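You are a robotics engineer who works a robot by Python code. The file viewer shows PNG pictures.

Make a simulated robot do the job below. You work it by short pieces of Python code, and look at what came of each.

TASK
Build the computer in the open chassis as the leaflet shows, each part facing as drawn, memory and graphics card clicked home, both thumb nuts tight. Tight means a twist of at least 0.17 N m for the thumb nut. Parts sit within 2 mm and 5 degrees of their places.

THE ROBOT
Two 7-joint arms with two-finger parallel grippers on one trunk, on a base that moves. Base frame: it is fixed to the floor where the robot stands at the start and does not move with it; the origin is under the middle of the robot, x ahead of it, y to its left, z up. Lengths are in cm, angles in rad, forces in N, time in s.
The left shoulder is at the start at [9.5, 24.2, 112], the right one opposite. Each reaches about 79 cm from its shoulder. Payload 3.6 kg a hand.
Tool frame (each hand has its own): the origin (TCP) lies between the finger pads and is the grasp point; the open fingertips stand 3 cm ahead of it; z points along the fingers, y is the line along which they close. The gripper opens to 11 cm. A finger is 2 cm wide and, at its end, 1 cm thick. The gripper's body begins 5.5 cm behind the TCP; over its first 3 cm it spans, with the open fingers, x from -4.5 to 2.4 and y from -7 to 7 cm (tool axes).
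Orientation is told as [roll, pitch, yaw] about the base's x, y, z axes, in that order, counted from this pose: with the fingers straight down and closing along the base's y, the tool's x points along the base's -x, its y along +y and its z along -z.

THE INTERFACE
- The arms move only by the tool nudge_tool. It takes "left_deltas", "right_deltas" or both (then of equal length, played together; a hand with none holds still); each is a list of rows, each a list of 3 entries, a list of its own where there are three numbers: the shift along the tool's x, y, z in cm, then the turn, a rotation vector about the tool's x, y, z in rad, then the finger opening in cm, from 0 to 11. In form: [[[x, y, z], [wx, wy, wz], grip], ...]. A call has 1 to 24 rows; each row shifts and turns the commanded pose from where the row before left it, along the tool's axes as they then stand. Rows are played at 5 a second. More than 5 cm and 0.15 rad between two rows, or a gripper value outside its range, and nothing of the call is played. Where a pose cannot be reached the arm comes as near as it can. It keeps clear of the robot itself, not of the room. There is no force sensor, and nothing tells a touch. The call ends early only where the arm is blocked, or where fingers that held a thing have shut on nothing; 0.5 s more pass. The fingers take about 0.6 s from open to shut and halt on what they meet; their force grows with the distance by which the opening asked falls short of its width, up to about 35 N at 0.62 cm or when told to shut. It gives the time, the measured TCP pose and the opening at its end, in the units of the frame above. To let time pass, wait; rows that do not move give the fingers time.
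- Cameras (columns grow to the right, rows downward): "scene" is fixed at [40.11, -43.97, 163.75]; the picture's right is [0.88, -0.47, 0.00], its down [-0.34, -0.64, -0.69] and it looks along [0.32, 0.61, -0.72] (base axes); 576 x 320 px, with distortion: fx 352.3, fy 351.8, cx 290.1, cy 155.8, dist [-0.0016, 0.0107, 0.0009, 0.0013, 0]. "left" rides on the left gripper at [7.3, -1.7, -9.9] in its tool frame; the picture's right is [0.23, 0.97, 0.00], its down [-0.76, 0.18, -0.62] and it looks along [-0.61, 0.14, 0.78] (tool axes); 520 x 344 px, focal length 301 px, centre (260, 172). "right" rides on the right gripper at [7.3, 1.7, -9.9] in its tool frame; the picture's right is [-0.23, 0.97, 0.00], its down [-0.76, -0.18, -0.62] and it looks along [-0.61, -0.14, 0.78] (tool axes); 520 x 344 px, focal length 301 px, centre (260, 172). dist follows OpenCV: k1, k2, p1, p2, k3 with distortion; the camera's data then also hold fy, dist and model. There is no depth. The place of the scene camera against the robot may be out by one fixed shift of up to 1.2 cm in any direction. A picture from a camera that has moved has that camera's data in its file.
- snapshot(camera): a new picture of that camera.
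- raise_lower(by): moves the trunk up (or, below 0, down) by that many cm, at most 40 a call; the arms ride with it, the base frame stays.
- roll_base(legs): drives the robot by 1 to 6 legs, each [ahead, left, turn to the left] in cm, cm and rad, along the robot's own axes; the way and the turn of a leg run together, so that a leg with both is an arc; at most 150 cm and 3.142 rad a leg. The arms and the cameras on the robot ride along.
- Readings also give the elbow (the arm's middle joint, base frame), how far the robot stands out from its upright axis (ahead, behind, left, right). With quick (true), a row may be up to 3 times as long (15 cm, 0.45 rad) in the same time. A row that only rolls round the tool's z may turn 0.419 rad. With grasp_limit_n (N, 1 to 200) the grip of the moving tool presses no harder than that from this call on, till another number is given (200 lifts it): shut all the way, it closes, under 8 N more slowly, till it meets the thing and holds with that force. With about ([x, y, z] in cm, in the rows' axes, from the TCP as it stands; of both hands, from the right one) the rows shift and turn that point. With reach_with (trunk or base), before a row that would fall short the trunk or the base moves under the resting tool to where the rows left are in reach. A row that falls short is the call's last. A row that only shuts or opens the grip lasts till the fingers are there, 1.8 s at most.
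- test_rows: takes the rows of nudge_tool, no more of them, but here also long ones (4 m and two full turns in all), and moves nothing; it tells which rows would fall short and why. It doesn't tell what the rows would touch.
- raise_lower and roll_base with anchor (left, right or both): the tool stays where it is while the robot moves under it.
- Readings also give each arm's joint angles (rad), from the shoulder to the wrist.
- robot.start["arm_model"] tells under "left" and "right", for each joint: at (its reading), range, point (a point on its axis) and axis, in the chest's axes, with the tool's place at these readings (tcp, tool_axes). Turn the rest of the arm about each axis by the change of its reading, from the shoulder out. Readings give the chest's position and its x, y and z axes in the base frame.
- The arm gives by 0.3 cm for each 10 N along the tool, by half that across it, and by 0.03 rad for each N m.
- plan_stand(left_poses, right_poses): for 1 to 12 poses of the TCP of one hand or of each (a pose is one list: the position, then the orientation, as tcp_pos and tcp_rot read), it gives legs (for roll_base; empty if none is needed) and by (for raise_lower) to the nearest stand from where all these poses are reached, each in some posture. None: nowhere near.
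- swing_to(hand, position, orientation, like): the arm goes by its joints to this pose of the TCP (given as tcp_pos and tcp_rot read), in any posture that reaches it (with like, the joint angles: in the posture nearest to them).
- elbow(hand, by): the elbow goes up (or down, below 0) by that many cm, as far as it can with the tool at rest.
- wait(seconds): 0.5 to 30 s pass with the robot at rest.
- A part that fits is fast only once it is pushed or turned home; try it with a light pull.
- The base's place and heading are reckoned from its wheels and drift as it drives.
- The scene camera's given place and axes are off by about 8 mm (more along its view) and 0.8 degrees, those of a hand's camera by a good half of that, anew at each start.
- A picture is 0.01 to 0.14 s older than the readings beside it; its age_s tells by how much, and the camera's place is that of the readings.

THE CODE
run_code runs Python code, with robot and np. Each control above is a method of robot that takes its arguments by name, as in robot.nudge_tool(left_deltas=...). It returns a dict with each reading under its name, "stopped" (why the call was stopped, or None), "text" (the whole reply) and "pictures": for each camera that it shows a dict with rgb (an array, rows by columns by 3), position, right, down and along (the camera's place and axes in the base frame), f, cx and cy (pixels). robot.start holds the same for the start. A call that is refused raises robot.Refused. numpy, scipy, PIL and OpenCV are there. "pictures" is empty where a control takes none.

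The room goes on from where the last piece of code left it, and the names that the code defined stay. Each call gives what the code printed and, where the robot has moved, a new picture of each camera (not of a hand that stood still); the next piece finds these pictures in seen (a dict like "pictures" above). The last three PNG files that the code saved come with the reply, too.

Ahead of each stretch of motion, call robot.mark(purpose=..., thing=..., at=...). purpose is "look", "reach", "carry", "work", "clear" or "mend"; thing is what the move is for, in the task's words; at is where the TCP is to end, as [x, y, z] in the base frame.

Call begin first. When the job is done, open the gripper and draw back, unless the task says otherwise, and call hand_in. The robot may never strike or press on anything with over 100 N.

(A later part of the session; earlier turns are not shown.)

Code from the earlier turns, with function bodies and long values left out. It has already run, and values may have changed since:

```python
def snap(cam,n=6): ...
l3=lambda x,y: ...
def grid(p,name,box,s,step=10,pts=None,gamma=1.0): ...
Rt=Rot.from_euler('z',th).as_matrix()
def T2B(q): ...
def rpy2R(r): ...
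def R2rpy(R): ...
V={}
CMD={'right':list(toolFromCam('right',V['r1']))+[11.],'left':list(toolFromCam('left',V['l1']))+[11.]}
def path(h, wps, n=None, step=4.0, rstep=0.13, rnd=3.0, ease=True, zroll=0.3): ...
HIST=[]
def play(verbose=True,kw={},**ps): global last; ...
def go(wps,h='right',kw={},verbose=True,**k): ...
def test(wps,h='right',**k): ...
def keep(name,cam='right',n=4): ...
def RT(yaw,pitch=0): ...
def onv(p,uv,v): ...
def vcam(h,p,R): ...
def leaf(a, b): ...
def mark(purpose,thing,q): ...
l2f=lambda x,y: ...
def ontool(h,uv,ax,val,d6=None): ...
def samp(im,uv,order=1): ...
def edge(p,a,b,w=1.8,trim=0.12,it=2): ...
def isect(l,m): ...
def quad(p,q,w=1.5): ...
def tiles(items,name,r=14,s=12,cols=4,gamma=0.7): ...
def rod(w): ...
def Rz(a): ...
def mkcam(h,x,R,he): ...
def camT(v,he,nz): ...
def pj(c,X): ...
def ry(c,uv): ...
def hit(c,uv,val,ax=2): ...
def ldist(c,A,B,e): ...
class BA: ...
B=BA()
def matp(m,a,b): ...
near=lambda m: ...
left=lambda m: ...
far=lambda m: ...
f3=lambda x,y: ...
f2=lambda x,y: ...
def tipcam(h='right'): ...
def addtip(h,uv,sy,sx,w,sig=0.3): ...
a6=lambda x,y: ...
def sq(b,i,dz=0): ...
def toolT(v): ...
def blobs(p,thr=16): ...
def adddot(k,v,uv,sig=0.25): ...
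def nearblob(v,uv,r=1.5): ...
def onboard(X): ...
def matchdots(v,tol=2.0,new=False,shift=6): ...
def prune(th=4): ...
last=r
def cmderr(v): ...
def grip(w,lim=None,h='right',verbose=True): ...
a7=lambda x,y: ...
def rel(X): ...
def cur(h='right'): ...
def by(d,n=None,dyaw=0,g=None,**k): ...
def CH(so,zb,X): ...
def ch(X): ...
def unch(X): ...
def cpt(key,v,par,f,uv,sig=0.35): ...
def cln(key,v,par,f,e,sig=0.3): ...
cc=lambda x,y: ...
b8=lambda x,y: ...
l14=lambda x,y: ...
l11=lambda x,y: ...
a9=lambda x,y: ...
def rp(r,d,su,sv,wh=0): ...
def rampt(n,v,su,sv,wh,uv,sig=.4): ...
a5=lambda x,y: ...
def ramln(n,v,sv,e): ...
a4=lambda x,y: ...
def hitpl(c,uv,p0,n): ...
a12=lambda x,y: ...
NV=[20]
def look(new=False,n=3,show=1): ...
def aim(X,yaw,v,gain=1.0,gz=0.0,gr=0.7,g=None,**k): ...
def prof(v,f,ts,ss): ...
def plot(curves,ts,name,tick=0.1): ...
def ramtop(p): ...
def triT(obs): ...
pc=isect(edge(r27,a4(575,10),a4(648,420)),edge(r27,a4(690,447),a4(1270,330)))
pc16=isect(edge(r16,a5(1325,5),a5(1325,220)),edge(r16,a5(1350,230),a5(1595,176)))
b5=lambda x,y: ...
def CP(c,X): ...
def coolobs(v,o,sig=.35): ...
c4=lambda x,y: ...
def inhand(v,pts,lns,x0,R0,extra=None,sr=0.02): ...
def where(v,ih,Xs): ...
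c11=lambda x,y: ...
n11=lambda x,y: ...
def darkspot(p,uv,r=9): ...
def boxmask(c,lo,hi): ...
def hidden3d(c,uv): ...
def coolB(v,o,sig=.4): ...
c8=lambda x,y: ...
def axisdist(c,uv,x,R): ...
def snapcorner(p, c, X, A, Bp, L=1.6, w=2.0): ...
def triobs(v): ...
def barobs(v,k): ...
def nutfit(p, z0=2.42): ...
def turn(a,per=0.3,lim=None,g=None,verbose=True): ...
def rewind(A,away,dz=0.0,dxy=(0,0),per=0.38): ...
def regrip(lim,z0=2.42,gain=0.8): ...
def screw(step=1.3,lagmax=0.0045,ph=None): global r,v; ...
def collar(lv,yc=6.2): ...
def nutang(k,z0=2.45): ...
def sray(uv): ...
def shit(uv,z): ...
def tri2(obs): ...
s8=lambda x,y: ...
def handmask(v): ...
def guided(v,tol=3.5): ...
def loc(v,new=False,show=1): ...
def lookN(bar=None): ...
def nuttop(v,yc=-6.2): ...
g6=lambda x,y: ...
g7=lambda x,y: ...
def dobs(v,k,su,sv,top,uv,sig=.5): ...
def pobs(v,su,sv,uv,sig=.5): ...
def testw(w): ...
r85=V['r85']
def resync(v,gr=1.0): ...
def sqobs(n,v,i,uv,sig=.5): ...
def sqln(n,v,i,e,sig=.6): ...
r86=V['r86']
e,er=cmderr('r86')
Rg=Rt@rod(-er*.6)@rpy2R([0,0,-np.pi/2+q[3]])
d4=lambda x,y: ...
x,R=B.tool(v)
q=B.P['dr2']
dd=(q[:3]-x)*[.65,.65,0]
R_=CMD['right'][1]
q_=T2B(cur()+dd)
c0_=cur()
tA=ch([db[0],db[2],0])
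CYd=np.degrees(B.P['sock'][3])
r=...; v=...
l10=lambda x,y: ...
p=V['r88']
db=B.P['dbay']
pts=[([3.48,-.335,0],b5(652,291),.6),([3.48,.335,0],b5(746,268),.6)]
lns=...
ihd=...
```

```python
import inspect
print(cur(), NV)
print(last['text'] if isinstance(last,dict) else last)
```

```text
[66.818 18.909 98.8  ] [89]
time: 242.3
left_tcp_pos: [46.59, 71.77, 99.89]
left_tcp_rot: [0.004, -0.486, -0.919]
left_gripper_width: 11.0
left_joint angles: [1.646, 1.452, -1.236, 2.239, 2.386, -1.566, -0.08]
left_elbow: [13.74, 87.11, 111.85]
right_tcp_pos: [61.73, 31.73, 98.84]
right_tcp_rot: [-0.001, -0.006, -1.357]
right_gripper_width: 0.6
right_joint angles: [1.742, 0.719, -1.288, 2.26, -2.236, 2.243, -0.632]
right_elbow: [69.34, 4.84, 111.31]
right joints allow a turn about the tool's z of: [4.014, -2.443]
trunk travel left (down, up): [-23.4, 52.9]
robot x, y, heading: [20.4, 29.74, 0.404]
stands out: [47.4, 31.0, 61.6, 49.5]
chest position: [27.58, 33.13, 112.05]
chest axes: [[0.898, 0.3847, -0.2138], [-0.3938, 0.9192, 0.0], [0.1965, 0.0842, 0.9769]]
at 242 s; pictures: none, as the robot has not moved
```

```python
p=keep('tmp','right',3); grid(p,'a.png',(0,0,520,344),2,20)
p=keep('tmpl','left',3); grid(p,'b.png',(0,0,520,344),2,20)
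p=snap('scene',3); grid(p,'c.png',(0,0,576,320),2,20)
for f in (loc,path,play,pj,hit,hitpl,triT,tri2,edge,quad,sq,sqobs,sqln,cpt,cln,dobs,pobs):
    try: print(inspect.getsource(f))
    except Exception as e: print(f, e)
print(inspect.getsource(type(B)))
```

```text
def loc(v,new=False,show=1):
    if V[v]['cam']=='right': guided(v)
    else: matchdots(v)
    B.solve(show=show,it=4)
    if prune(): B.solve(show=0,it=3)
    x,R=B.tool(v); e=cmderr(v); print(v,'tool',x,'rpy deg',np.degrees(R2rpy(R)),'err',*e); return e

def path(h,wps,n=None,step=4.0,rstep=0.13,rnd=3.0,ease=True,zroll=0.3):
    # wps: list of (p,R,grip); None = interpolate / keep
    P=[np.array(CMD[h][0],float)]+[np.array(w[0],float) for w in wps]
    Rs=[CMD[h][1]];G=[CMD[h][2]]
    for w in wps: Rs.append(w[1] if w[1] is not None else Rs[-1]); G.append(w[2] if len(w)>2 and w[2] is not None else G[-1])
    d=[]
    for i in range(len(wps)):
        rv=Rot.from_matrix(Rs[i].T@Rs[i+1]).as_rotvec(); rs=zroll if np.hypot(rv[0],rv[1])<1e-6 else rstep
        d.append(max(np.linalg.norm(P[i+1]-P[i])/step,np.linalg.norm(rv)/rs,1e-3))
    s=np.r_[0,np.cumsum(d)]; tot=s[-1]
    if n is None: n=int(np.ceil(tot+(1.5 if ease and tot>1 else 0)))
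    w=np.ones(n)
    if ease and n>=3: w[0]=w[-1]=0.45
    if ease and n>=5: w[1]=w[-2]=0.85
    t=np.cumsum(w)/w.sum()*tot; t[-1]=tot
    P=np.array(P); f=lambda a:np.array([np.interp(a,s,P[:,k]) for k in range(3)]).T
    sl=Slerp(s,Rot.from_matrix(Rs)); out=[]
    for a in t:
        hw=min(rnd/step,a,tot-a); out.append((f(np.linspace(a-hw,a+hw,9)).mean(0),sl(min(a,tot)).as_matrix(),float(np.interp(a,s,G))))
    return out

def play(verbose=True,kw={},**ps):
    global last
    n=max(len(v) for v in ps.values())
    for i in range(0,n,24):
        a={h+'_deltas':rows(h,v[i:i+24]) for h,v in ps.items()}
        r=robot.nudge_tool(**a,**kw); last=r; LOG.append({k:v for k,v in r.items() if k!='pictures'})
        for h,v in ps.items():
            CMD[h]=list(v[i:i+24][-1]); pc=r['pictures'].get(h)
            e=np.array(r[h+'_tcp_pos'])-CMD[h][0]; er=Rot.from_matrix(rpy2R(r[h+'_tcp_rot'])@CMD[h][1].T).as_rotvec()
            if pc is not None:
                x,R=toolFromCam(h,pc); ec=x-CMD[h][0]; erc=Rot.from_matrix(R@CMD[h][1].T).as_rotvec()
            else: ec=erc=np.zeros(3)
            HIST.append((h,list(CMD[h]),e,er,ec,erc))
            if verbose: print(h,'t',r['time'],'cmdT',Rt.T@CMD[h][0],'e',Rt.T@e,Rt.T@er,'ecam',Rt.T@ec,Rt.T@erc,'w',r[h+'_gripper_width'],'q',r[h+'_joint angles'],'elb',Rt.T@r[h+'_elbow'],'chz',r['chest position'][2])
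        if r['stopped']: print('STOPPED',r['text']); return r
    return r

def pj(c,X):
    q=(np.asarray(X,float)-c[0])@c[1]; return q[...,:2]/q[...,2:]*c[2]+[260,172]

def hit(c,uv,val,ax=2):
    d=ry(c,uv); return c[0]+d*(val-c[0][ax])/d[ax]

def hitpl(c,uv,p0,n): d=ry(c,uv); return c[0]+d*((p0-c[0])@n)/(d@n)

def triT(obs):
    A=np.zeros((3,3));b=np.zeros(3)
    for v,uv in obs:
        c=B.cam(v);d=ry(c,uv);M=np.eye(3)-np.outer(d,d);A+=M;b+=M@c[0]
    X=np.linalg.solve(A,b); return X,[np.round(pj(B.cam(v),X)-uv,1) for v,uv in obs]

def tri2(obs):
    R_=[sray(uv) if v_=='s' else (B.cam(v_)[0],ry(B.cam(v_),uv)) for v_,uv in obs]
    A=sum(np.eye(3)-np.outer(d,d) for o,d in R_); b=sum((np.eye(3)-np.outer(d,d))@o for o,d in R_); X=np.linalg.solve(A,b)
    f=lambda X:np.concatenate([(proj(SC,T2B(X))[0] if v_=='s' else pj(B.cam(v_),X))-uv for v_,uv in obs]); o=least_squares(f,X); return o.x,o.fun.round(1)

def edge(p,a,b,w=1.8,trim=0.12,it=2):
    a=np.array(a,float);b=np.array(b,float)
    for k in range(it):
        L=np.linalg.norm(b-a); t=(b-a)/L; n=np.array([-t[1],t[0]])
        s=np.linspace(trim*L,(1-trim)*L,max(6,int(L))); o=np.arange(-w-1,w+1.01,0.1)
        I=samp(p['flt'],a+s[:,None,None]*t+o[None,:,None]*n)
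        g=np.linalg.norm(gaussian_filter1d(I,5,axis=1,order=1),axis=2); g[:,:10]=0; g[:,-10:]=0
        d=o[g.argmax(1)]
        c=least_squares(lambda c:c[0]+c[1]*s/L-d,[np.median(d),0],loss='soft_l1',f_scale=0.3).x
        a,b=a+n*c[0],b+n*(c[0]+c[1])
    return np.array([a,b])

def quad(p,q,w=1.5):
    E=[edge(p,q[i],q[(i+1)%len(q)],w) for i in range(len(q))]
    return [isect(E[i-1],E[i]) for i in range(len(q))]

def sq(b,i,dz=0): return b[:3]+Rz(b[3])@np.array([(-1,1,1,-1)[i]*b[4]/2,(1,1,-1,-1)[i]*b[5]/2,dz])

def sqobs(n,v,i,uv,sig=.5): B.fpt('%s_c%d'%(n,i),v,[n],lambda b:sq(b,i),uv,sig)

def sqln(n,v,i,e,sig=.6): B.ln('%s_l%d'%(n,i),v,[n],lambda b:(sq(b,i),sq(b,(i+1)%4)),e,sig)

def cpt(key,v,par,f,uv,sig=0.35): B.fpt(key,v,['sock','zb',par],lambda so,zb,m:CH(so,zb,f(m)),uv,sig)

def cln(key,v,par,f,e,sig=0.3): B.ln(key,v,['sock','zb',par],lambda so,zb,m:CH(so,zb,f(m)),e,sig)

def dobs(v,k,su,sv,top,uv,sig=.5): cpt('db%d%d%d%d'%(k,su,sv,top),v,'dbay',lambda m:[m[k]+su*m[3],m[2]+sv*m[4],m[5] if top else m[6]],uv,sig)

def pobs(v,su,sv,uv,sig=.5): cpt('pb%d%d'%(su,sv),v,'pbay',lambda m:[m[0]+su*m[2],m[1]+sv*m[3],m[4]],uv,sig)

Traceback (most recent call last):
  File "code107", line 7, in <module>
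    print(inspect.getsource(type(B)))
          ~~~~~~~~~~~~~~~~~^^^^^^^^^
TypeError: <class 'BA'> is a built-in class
at 242 s; pictures: a.png, b.png, c.png
```

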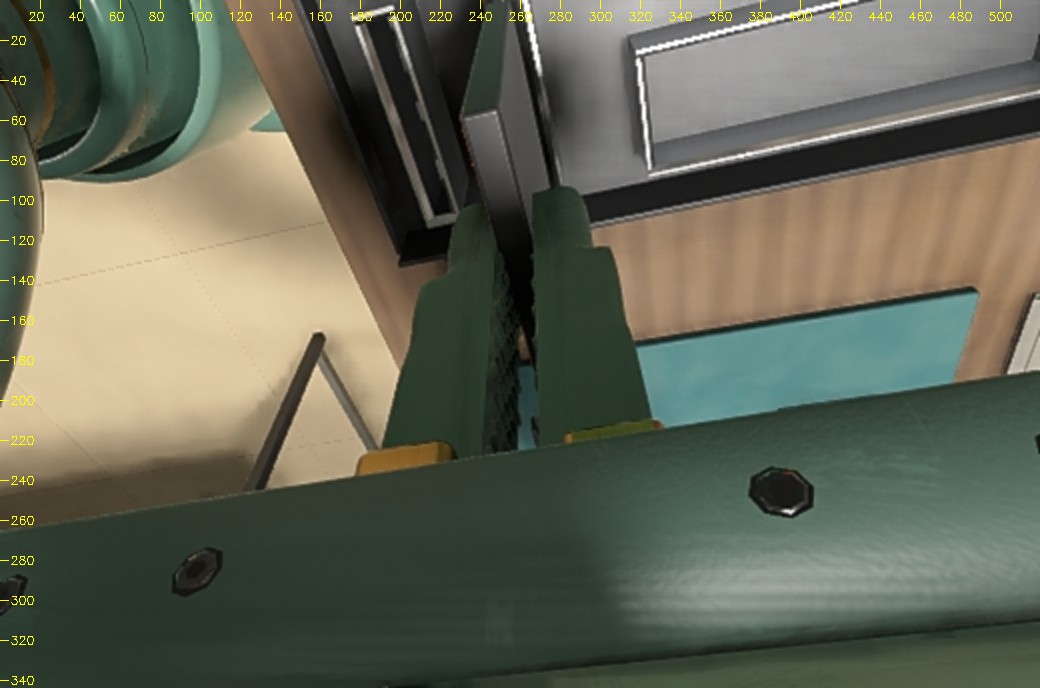

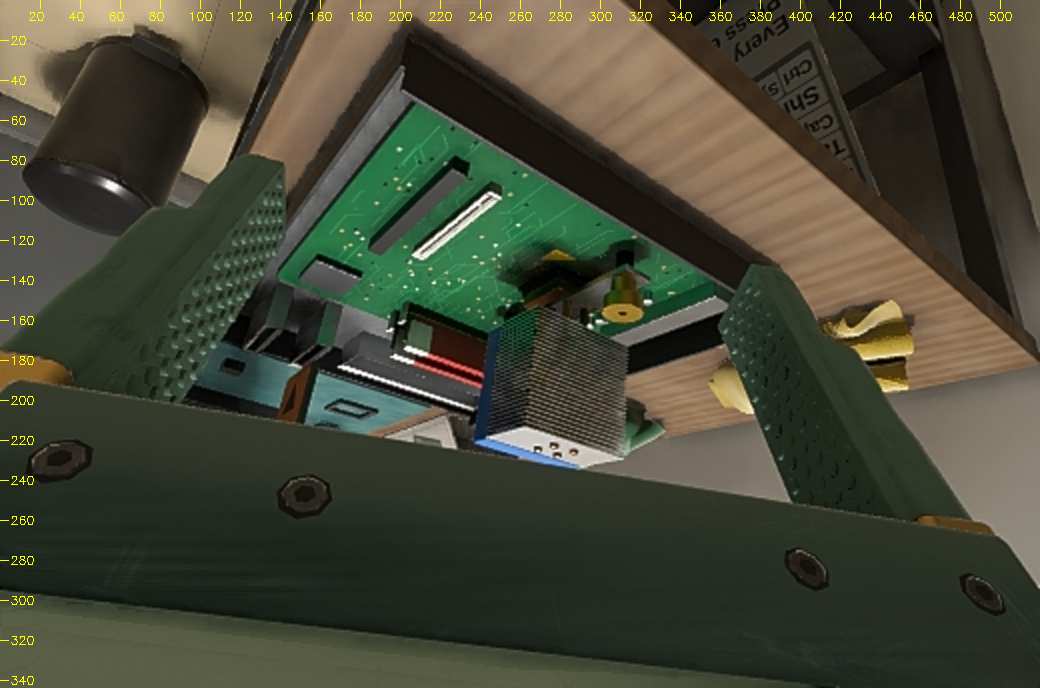

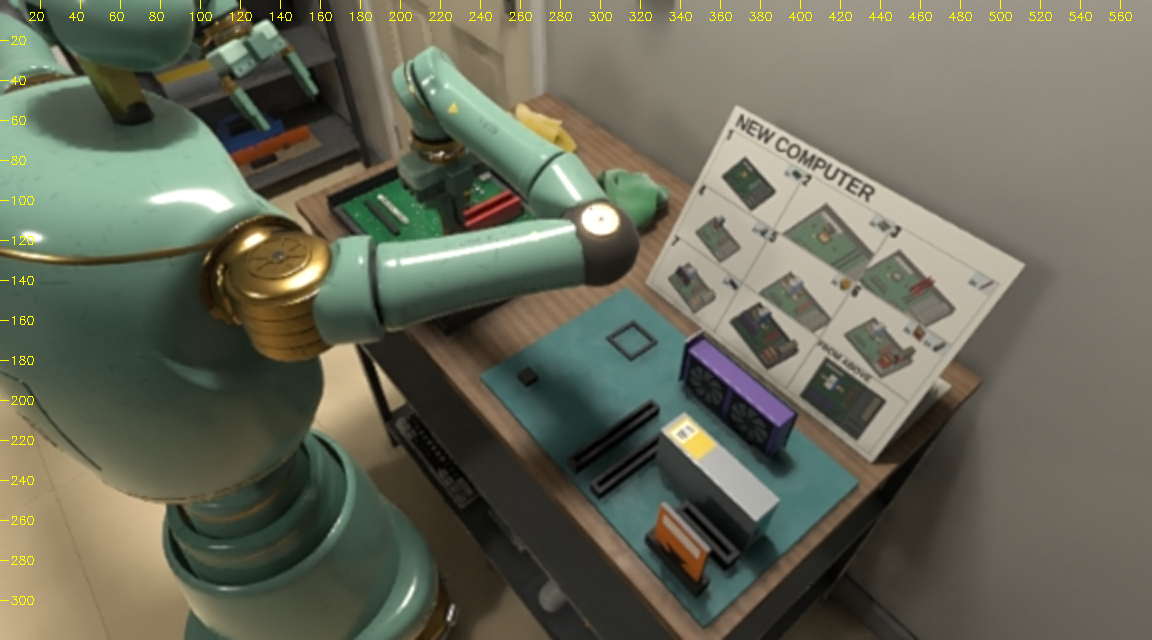

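```python
print(B.P['dbay'],B.P['pbay'],ihd)
mark('carry','drive 1',[66.86,18.92,93.5])
go([(T2B(cur()+[.045,.012,-1.0]),None),(T2B(cur()+[.045,.012,-2.6]),None)],n=6,rnd=0.3)
v='r%d'%NV[0]; NV[0]+=1; p=keep(v,n=3); grid(p,'a.png',(100,0,360,160),5,10)
p=keep('tmpl','left',3); grid(p,'b.png',(105,130,205,220),10,10,gamma=.7)
```

```text
[-10.59  -14.786 -21.564   0.717   3.854   3.103  -0.881] [  1.365 -23.519   7.891   2.396   1.655] (array([ 0.042, -0.012,  0.831]), array([[ 1.   ,  0.001,  0.005],
       [-0.001,  1.   ,  0.003],
       [-0.005, -0.003,  1.   ]]))
right t 243.8 cmdT [66.863 18.921 96.2  ] e [ 0.012 -0.163  0.2  ] [0.005 0.003 0.004] ecam [0. 0. 0.] [0. 0. 0.] w 0.6 q [1.681, 0.737, -1.318, 2.276, -2.279, 2.185, -0.613] elb [ 68.835  -9.766 109.93 ] chz 112.06
at 244 s; pictures: scene, right, a.png, b.png
```

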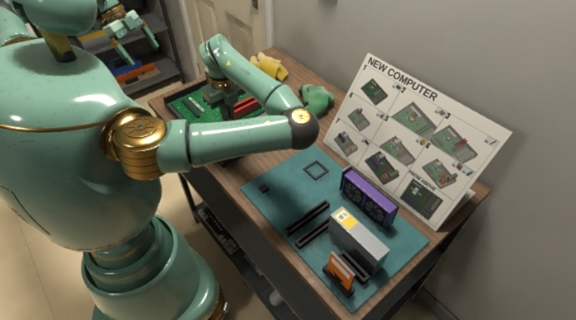

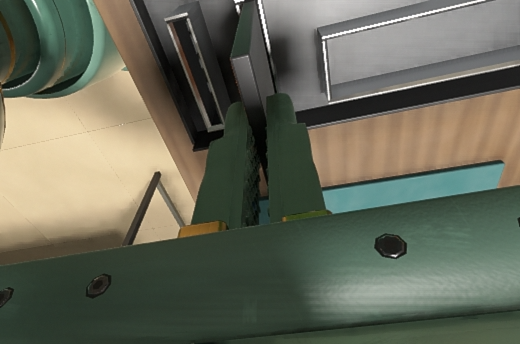

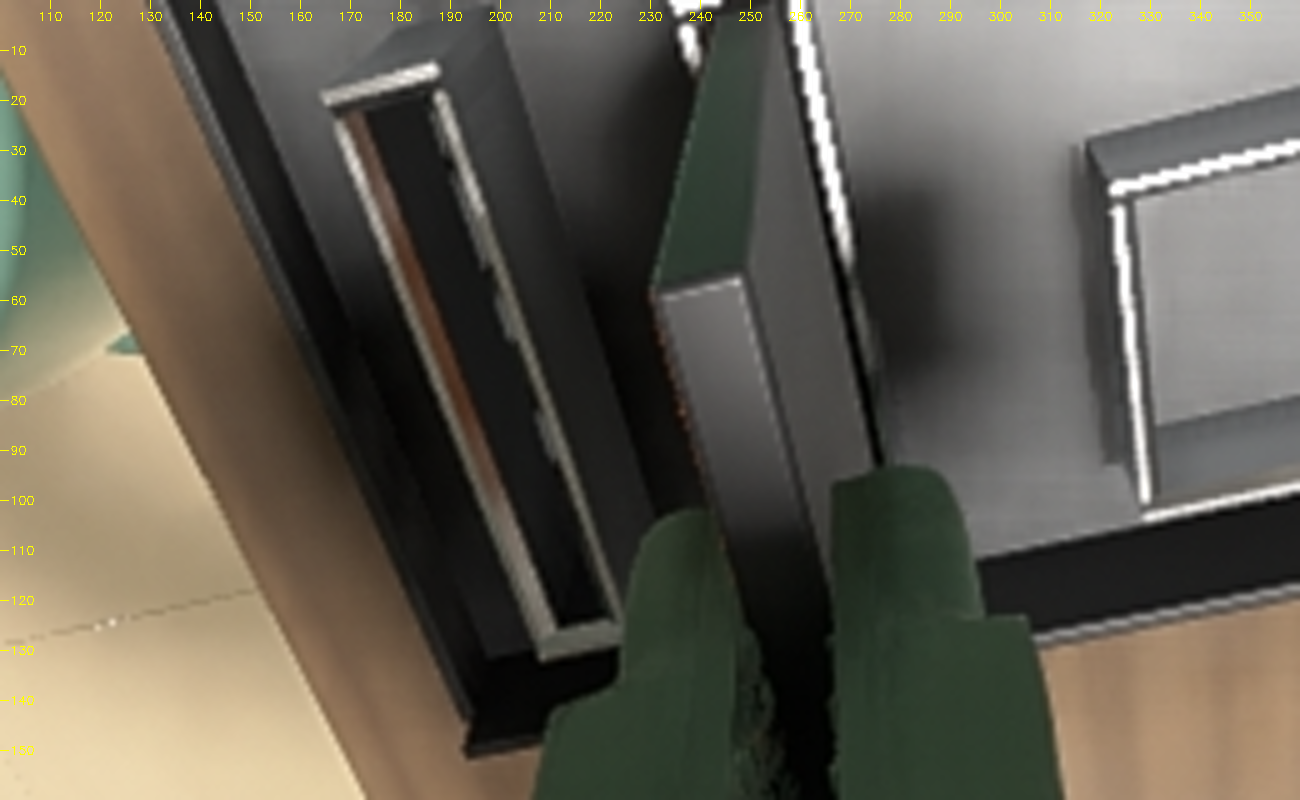

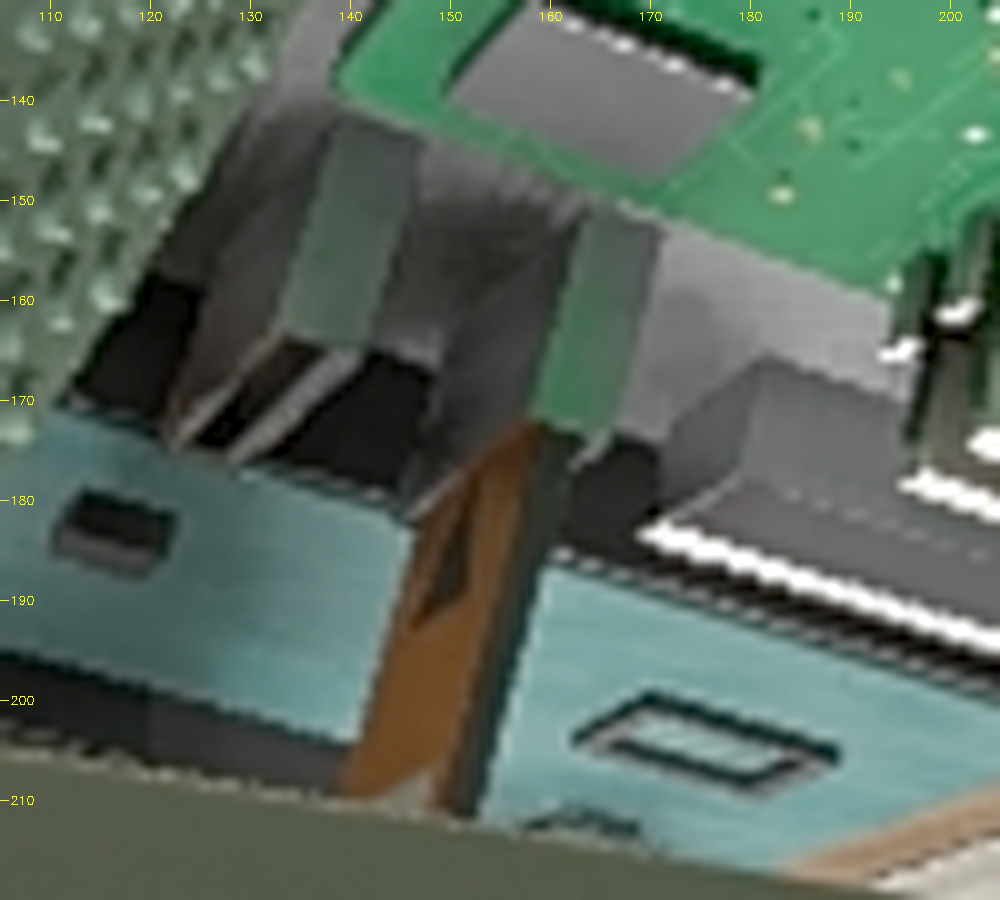

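```python
c=B.cam('r88'); m=B.P['dbay']; 
for su,sv in((-1,1),(1,1),(-1,-1)): print(su,sv,(pj(c,ch([m[1]+su*m[3],m[2]+sv*m[4],m[5]]))-[100,0])*5)
m=B.P['pbay']
for su,sv in((-1,1),(-1,-1),(1,-1)): print(su,sv,(pj(c,ch([m[0]+su*m[2],m[1]+sv*m[3],m[4]]))-[100,0])*5)
grid(V['r88'],'b.png',(100,0,360,160),5,10)
dobs(v,1,-1,1,1,b5(321,91)); dobs(v,1,1,1,1,b5(437,61)); dobs(v,1,-1,-1,1,b5(541,663)); pobs(v,-1,1,b5(1110,184)); pobs(v,-1,-1,b5(1141,524))
B.solve(show=0,it=4)
print(where(v,ihd,[[0,0,9.95],[0,0,0]]),where('r88',ihd,[[0,0,9.95],[0,0,0]]),cmderr(v),cmderr('r88'))
```

```text
-1 1 [376.506  47.105]
1 1 [482.    18.57]
-1 -1 [568.743 574.162]
-1 1 [1090.396  129.207]
-1 -1 [1123.072  444.997]
1 -1 [2215.422  211.798]
it 3 n 1017 m 3939 chi2 1123.1 []
[[-10.58  -21.566   2.008]
 [-10.587 -21.666  11.958]] [[-10.683 -21.594   4.544]
 [-10.7   -21.607  14.494]] (array([ 0.051, -0.179,  0.148]), array([0.005, 0.002, 0.005])) (array([-0.019, -0.102,  0.085]), array([-0.003,  0.001,  0.001]))
at 244 s; pictures: b.png
```

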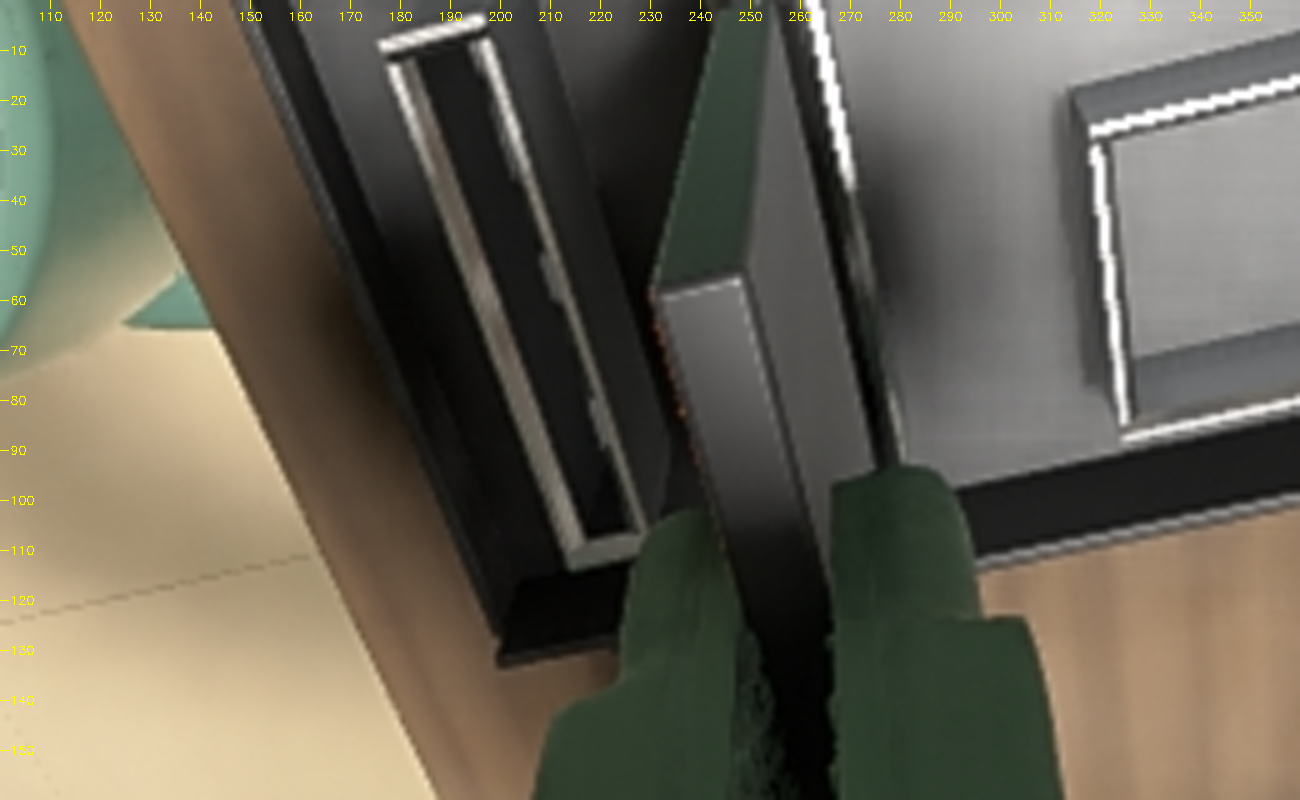

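```python
by([0,0.03,-3.15],n=6)
v='r%d'%NV[0]; NV[0]+=1; p=keep(v,n=3); grid(p,'a.png',(100,0,360,180),5,10)
p=keep('tmpl','left',3); grid(p,'b.png',(105,130,205,220),10,10,gamma=.7)
```

```text
right t 245.2 cmdT [66.863 18.951 93.05 ] e [-0.113 -0.055  0.36 ] [-0.004 -0.003  0.003] ecam [0. 0. 0.] [0. 0. 0.] w 0.6 q [1.627, 0.735, -1.368, 2.281, -2.339, 2.136, -0.588] elb [ 68.514  -9.639 108.33 ] chz 112.02
at 245 s; pictures: scene, right, a.png, b.png
```

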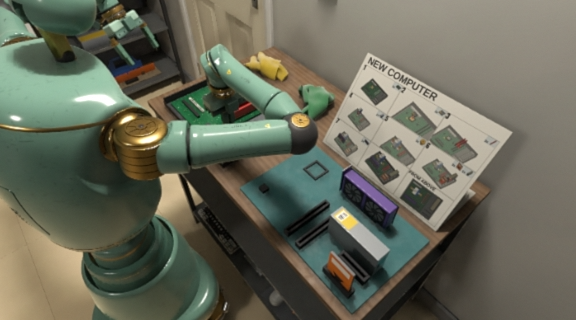

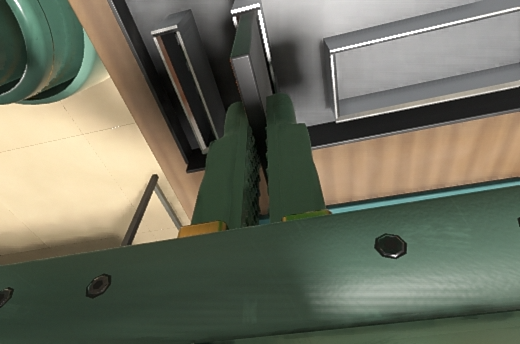

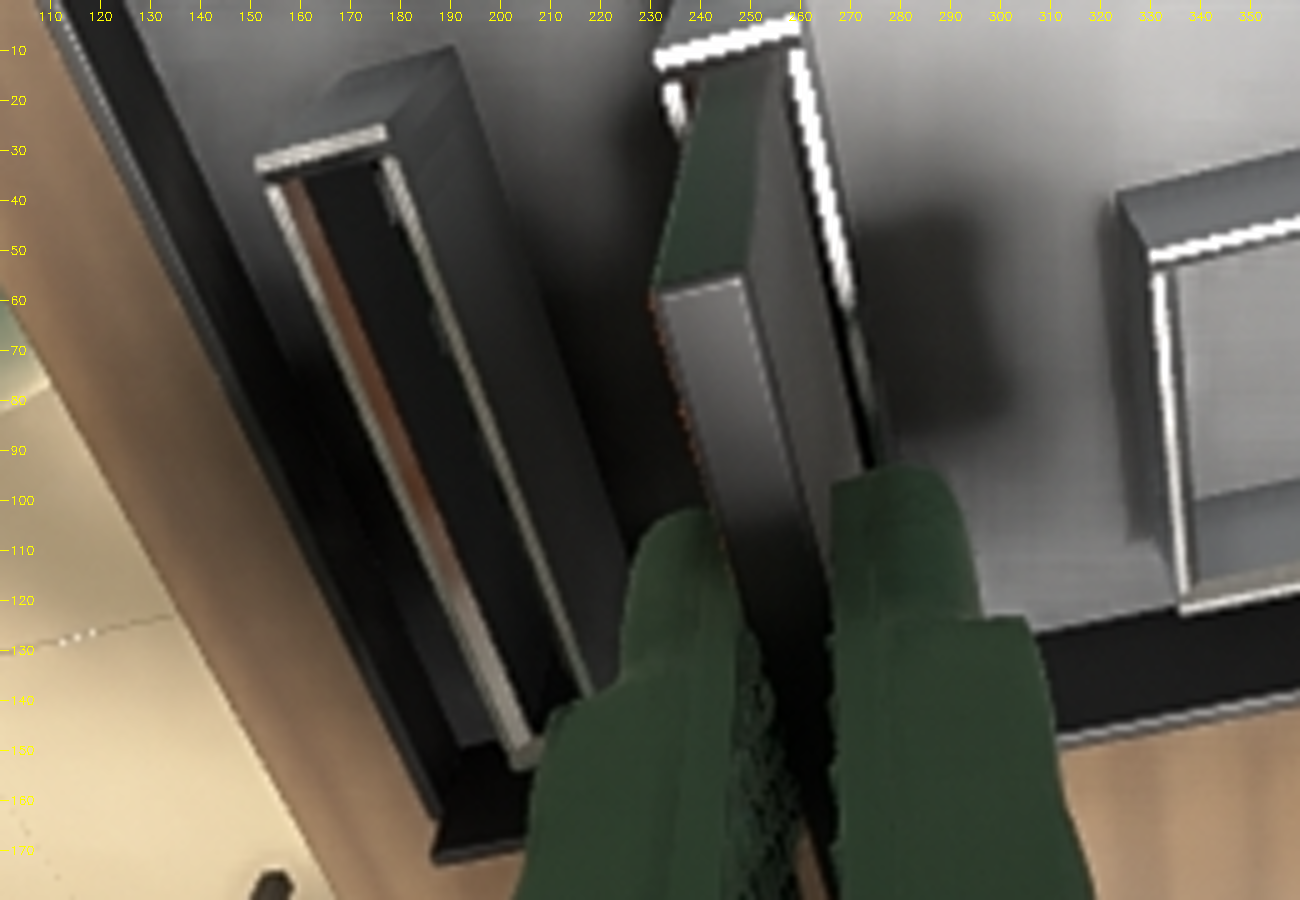

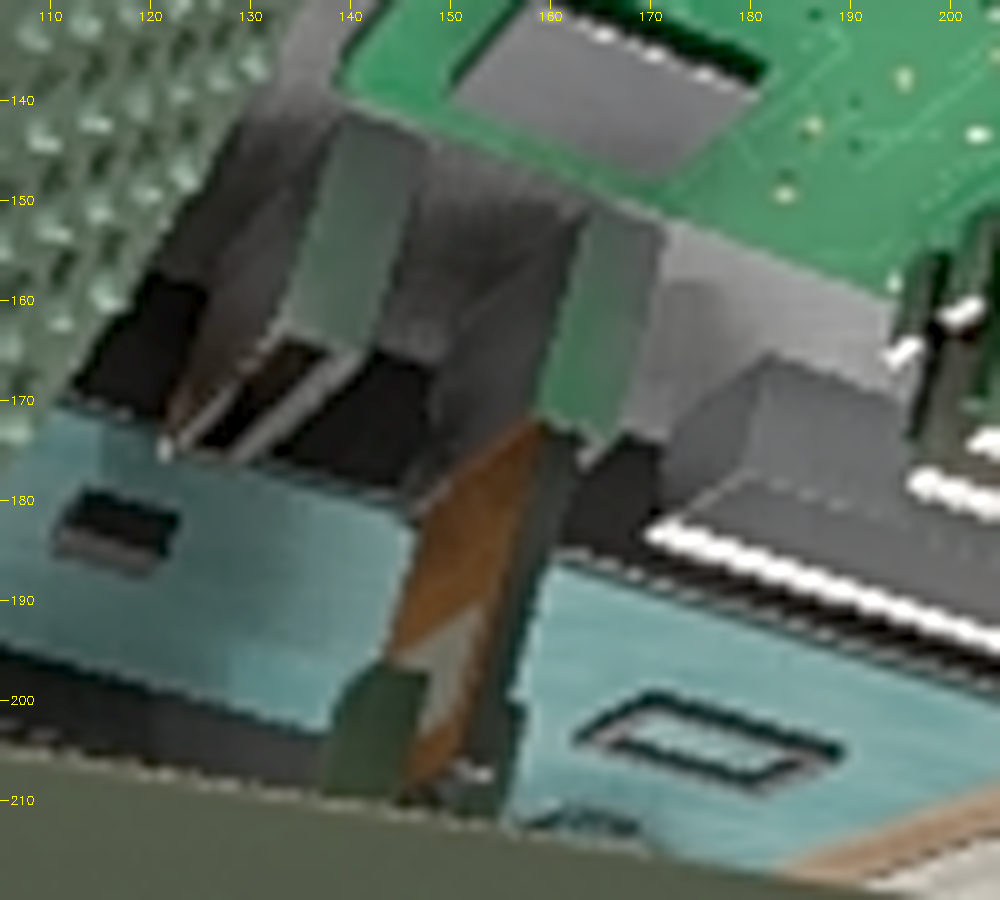

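```python
dobs(v,1,-1,1,1,b5(254,158)); dobs(v,1,1,1,1,b5(386,124)); dobs(v,1,-1,-1,1,b5(513,772)); dobs(v,1,1,1,0,b5(454,45)); dobs(v,0,-1,1,1,b5(654,52)); dobs(v,0,1,1,1,b5(802,13),.8)
pobs(v,-1,1,b5(1148,251)); pobs(v,-1,-1,b5(1181,616))
B.solve(show=0,it=4)
print(where(v,ihd,[[0,0,9.95],[0,0,0]]),cmderr(v),B.P['dbay'],B.P['zb'])
```

```text
it 3 n 1023 m 3961 chi2 1131.8 []
[[-10.595 -21.562  -0.828]
 [-10.65  -21.561   9.122]] (array([-0.018, -0.096,  0.463]), array([-0.005, -0.003,  0.003])) [-10.589 -14.795 -21.558   0.714   3.863   3.104  -0.858] [83.559]
at 245 s; pictures: none, as the robot has not moved
```

```python
for h in HIST[-12:]: print(h[0],Rt.T@h[1][0],np.degrees(R2rpy(Rt.T@h[1][1])),h[1][2],Rt.T@h[2],Rt.T@h[3])
print(B.P['dr1'],[ (k,B.P[k]) for k in B.P if k.startswith('dr')])
for k in range(82,89):
    try: print(k,B.tool('r%d'%k)[0],cmderr('r%d'%k))
    except Exception as e: print(k,e)
R1=RT(-90.5)
w=[(T2B(cur()+[0,0,4.5]),None,1.8),(T2B([67.5,10,99.5]),None,2),(T2B([67.5,-15,99.5]),R1,2.2),(T2B([61.54,-33.11,99.0]),R1,2.2),(T2B([61.54,-33.11,96.8]),R1,2.2)]
test(w)
```

```text
right [77.38  34.417 90.165] [ 0.  0. 17.] 2.9 [ 0.045  0.022 -0.055] [ 0.     0.003 -0.007]
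right [77.37  34.44  90.165] [ 0.  0. 17.] 0 [ 0.033  0.044 -0.035] [ 0.     0.003 -0.007]
right [77.37  34.44  90.165] [  0.   0. 162.] 0 [ 0.051  0.03  -0.015] [ 0.001 -0.001 -0.001]
right [77.37  34.44  90.165] [  0.      0.    155.125] 0 [ 0.029 -0.18  -0.005] [-0.004  0.004 -0.004]
right [77.37  34.38  90.165] [  0.      0.    155.125] 2.72 [ 0.009 -0.116 -0.035] [-0.004  0.004 -0.006]
right [ 67. -29. 103.] [   0.    0. -130.] 7.0 [-0.503  0.126  0.11 ] [ 0.001  0.    -0.006]
right [ 66.4 -33.2  98.5] [  0.   0. -90.] 3.0 [ 0.078 -0.078  0.02 ] [ 0.002  0.004 -0.003]
right [ 66.189 -33.125  93.656] [  0.129  -0.042 -90.2  ] 1.8 [ 0.262 -0.24  -0.076] [-0.003  0.     0.003]
right [ 66.11  -32.956  93.656] [  0.129  -0.042 -90.2  ] 0 [-0.11  -0.164  0.034] [-0.003  0.     0.003]
right [66.818 18.909 98.8  ] [  0.      0.    -89.386] 0.0 [ 0.    -0.129  0.04 ] [-0.006  0.001  0.002]
right [66.863 18.921 96.2  ] [  0.      0.    -89.386] 0.0 [ 0.012 -0.163  0.2  ] [0.005 0.003 0.004]
right [66.863 18.951 93.05 ] [  0.      0.    -89.386] 0.0 [-0.113 -0.055  0.36 ] [-0.004 -0.003  0.003]
[ 61.541 -33.111  92.689  -0.009   0.67    6.945] [('dr2', array([ 66.256, -33.13 ,  92.689,  -0.006,   0.67 ,   6.946])), ('dr1', array([ 61.541, -33.111,  92.689,  -0.009,   0.67 ,   6.945]))]
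82 [77.325 34.377 90.174] (array([-0.055, -0.041, -0.041]), array([-0.001,  0.003, -0.01 ]))
83 [77.34  34.358 90.165] (array([-0.03 , -0.083,  0.001]), array([-0.   , -0.001, -0.002]))
84 [77.418 34.331 90.167] (array([ 0.048, -0.11 ,  0.002]), array([-0.003,  0.003, -0.004]))
85 [ 66.577 -28.871 103.098] (array([-0.423,  0.129,  0.098]), array([ 0.002, -0.   , -0.007]))
86 [ 66.466 -33.322  98.518] (array([ 0.066, -0.122,  0.018]), array([ 0.001,  0.004, -0.003]))
87 [ 66.376 -33.387  93.497] (array([ 0.188, -0.263, -0.16 ]), array([-0.004, -0.   ,  0.004]))
88 [66.799 18.813 98.881] (array([-0.019, -0.096,  0.081]), array([-0.003,  0.001,  0.001]))
17 rows every row is in reach
at 245 s; pictures: scene
```

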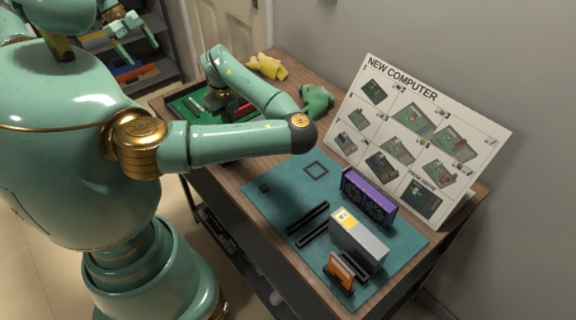

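```python
mark('clear','drive 1',cur()+[0,0,4.5])
play(right=[(T2B(cur()+[0,0,0.3]),CMD['right'][1],2.2)])
mark('reach','drive 2',[61.5,-33.0,93.7])
w=[(T2B(cur()+[0,0,5.2]),None,2.2),(T2B([67.3,10,99.8]),None,2.4),(T2B([66.5,-18,99.8]),R1,2.8),(T2B([61.5,-33.0,99.5]),R1,2.8),(T2B([61.5,-33.0,96.6]),R1,2.8)]
go(w,rnd=2.0)
v='r%d'%NV[0]; NV[0]+=1; p=keep(v,n=3); c=B.cam(v) if False else None
grid(p,'a.png',(100,0,360,180),5,10)
```

```text
right t 246.2 cmdT [66.863 18.951 93.35 ] e [ 0.187 -0.137  0.07 ] [-0.     0.003  0.003] ecam [0. 0. 0.] [0. 0. 0.] w 2.2 q [1.604, 0.738, -1.347, 2.278, -2.351, 2.15, -0.604] elb [ 68.631  -9.816 107.52 ] chz 111.97
right t 249.9 cmdT [ 61.5 -33.   96.6] e [-0.058 -0.202 -0.13 ] [ 0.003  0.003 -0.004] ecam [0. 0. 0.] [0. 0. 0.] w 2.77 q [1.651, 2.103, -1.395, 1.768, -2.142, 1.981, -2.334] elb [ 33.412 -26.619 113.77 ] chz 112.02
at 250 s; pictures: scene, right, a.png
```

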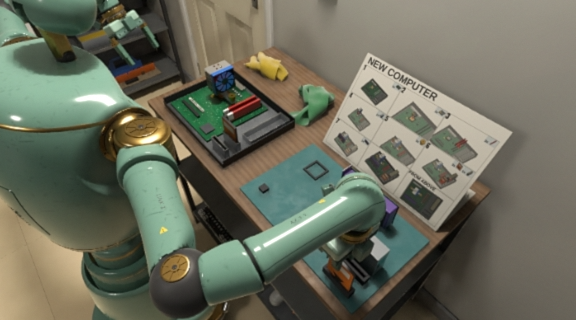

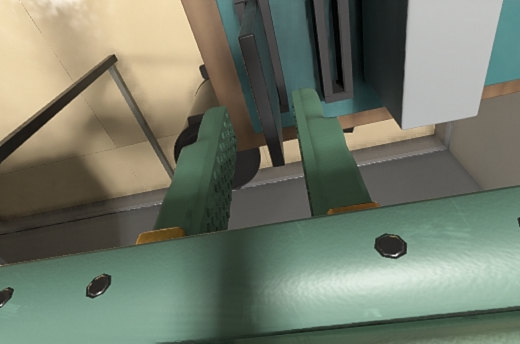

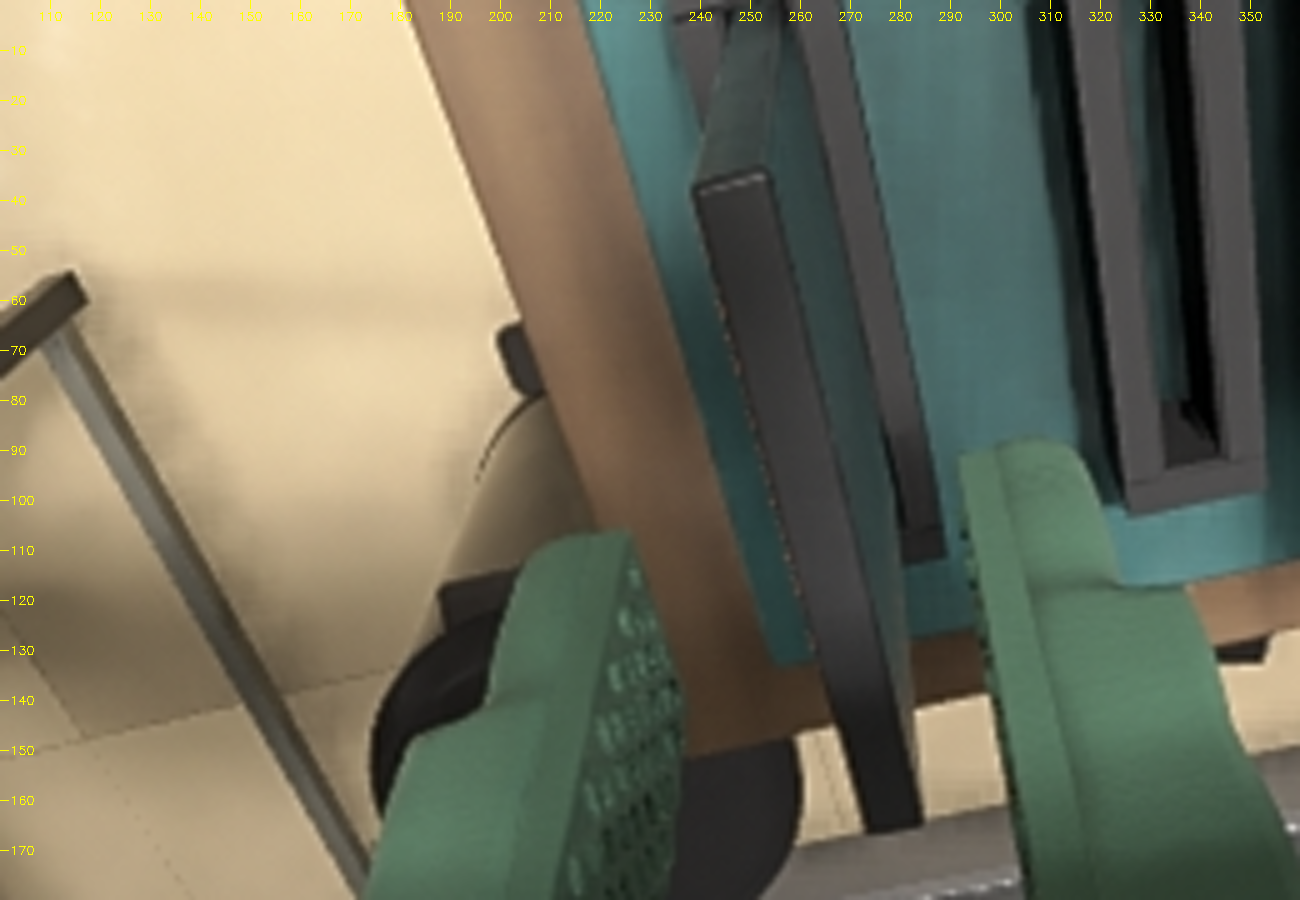

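```python
for i,uv in enumerate([b5(690,185),b5(771,167),b5(923,826),b5(866,835)]): sqobs('dr1',v,i,uv)
B.solve(show=0,it=4)
c=B.cam(v); print([pj(c,sq(B.P['psu'],i)) for i in(2,3)])
x,R=B.tool(v); print(x,np.degrees(R2rpy(R)),B.P['dr1'],cmderr(v))
grid(p,'a.png',(330,0,520,150),6,10,pts=[pj(c,sq(B.P['psu'],i)) for i in(2,3)])
s=snap('scene',4); grid(s,'b.png',(150,40,310,180),7,10)
```

```text
it 3 n 1029 m 3975 chi2 1137.0 []
[array([478.04 , 115.448]), array([401.939, 130.247])]
[ 61.449 -33.095  96.47 ] [ -0.176   0.207 -90.682] [ 61.518 -33.15   92.657  -0.008   0.67    6.954] (array([-0.051, -0.095, -0.13 ]), array([ 0.004,  0.003, -0.003]))
at 250 s; pictures: a.png, b.png
```

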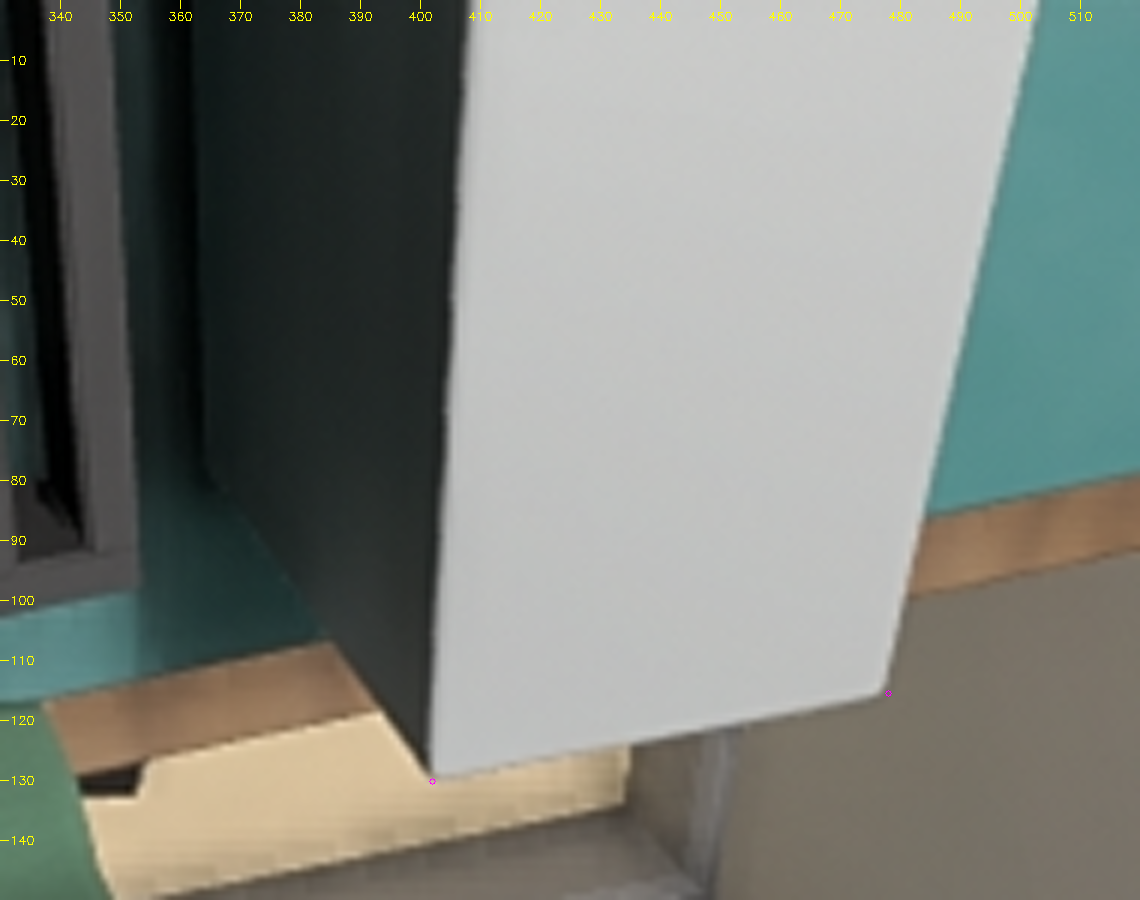

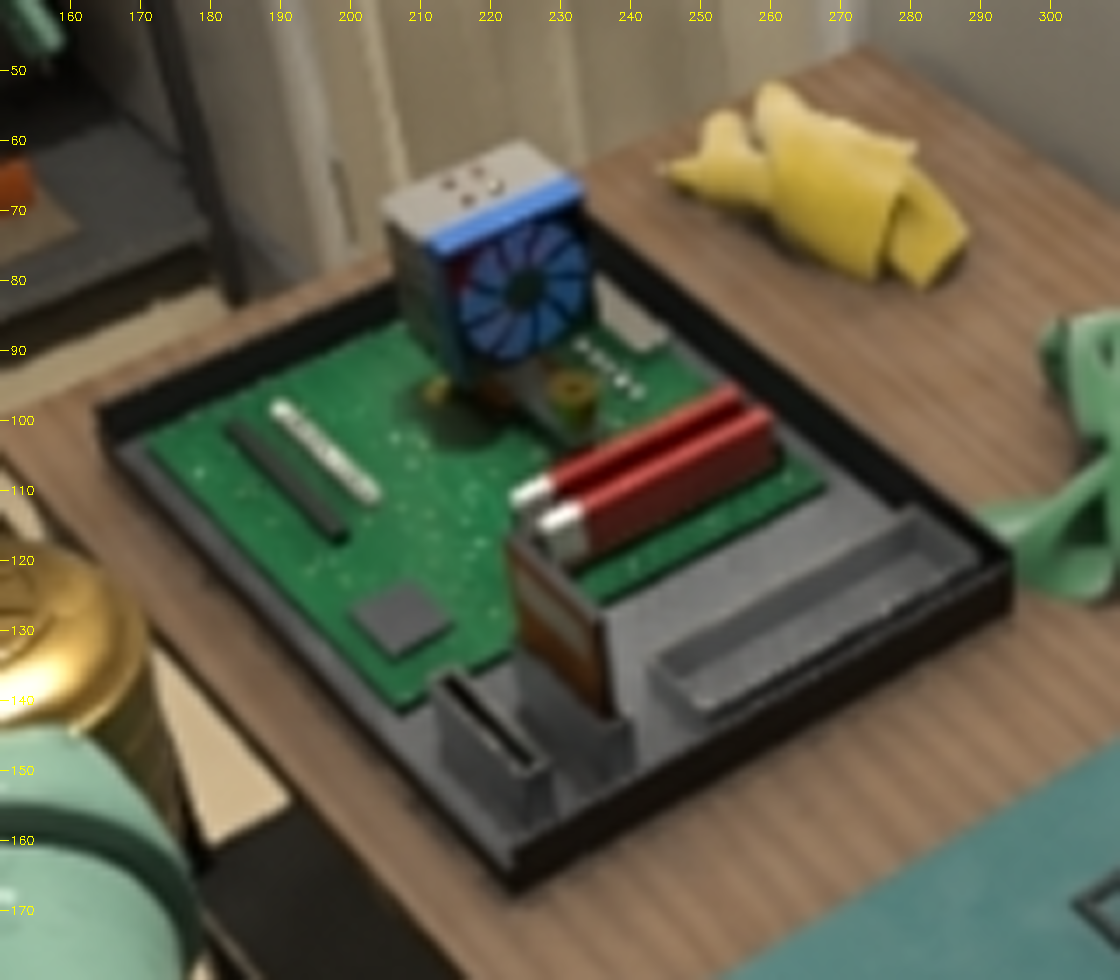

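```python
sqobs('psu',v,2,(330+884/6,690/6)); sqobs('psu',v,3,(330+430/6,779/6))
by([.04,-.03,-2.95],n=4,g=1.8)
grip(0)
v='r%d'%NV[0]; NV[0]+=1; p=keep(v,n=3); grid(p,'a.png',(100,0,360,180),5,10)
Rb=RT(-90+CYd); tg=ch([-14.795,-21.558,0]); print(tg, ch([-10.589,-21.558,0]))
tg=np.array([tg[0]+0.0,tg[1]+0.02,98.8])
w=[(T2B(cur()+[0,0,5.5]),None),(T2B([65,-20,100]),Rb),(T2B([65,-2,100]),Rb),(T2B([tg[0],9,100]),Rb),(T2B(tg+[0,0,1.2]),Rb),(T2B(tg),Rb)]
test(w,rnd=1.5)
```

```text
right t 251.5 cmdT [ 61.54 -33.03  93.65] e [ 0.026 -0.167  0.04 ] [-0.    -0.002 -0.004] ecam [0. 0. 0.] [0. 0. 0.] w 1.7 q [1.723, 2.101, -1.518, 1.777, -2.15, 1.895, -2.286] elb [ 33.352 -26.811 112.72 ] chz 112.22
right t 252.1 cmdT [ 61.54 -33.03  93.65] e [ 0.055 -0.173  0.08 ] [-0.    -0.002 -0.004] ecam [0. 0. 0.] [0. 0. 0.] w 0.62 q [1.721, 2.101, -1.517, 1.777, -2.15, 1.897, -2.288] elb [ 33.352 -26.811 112.72 ] chz 112.22
[62.691 18.85  83.56 ] [66.897 18.896 83.56 ]
17 rows every row is in reach
at 252 s; pictures: scene, right, a.png
```

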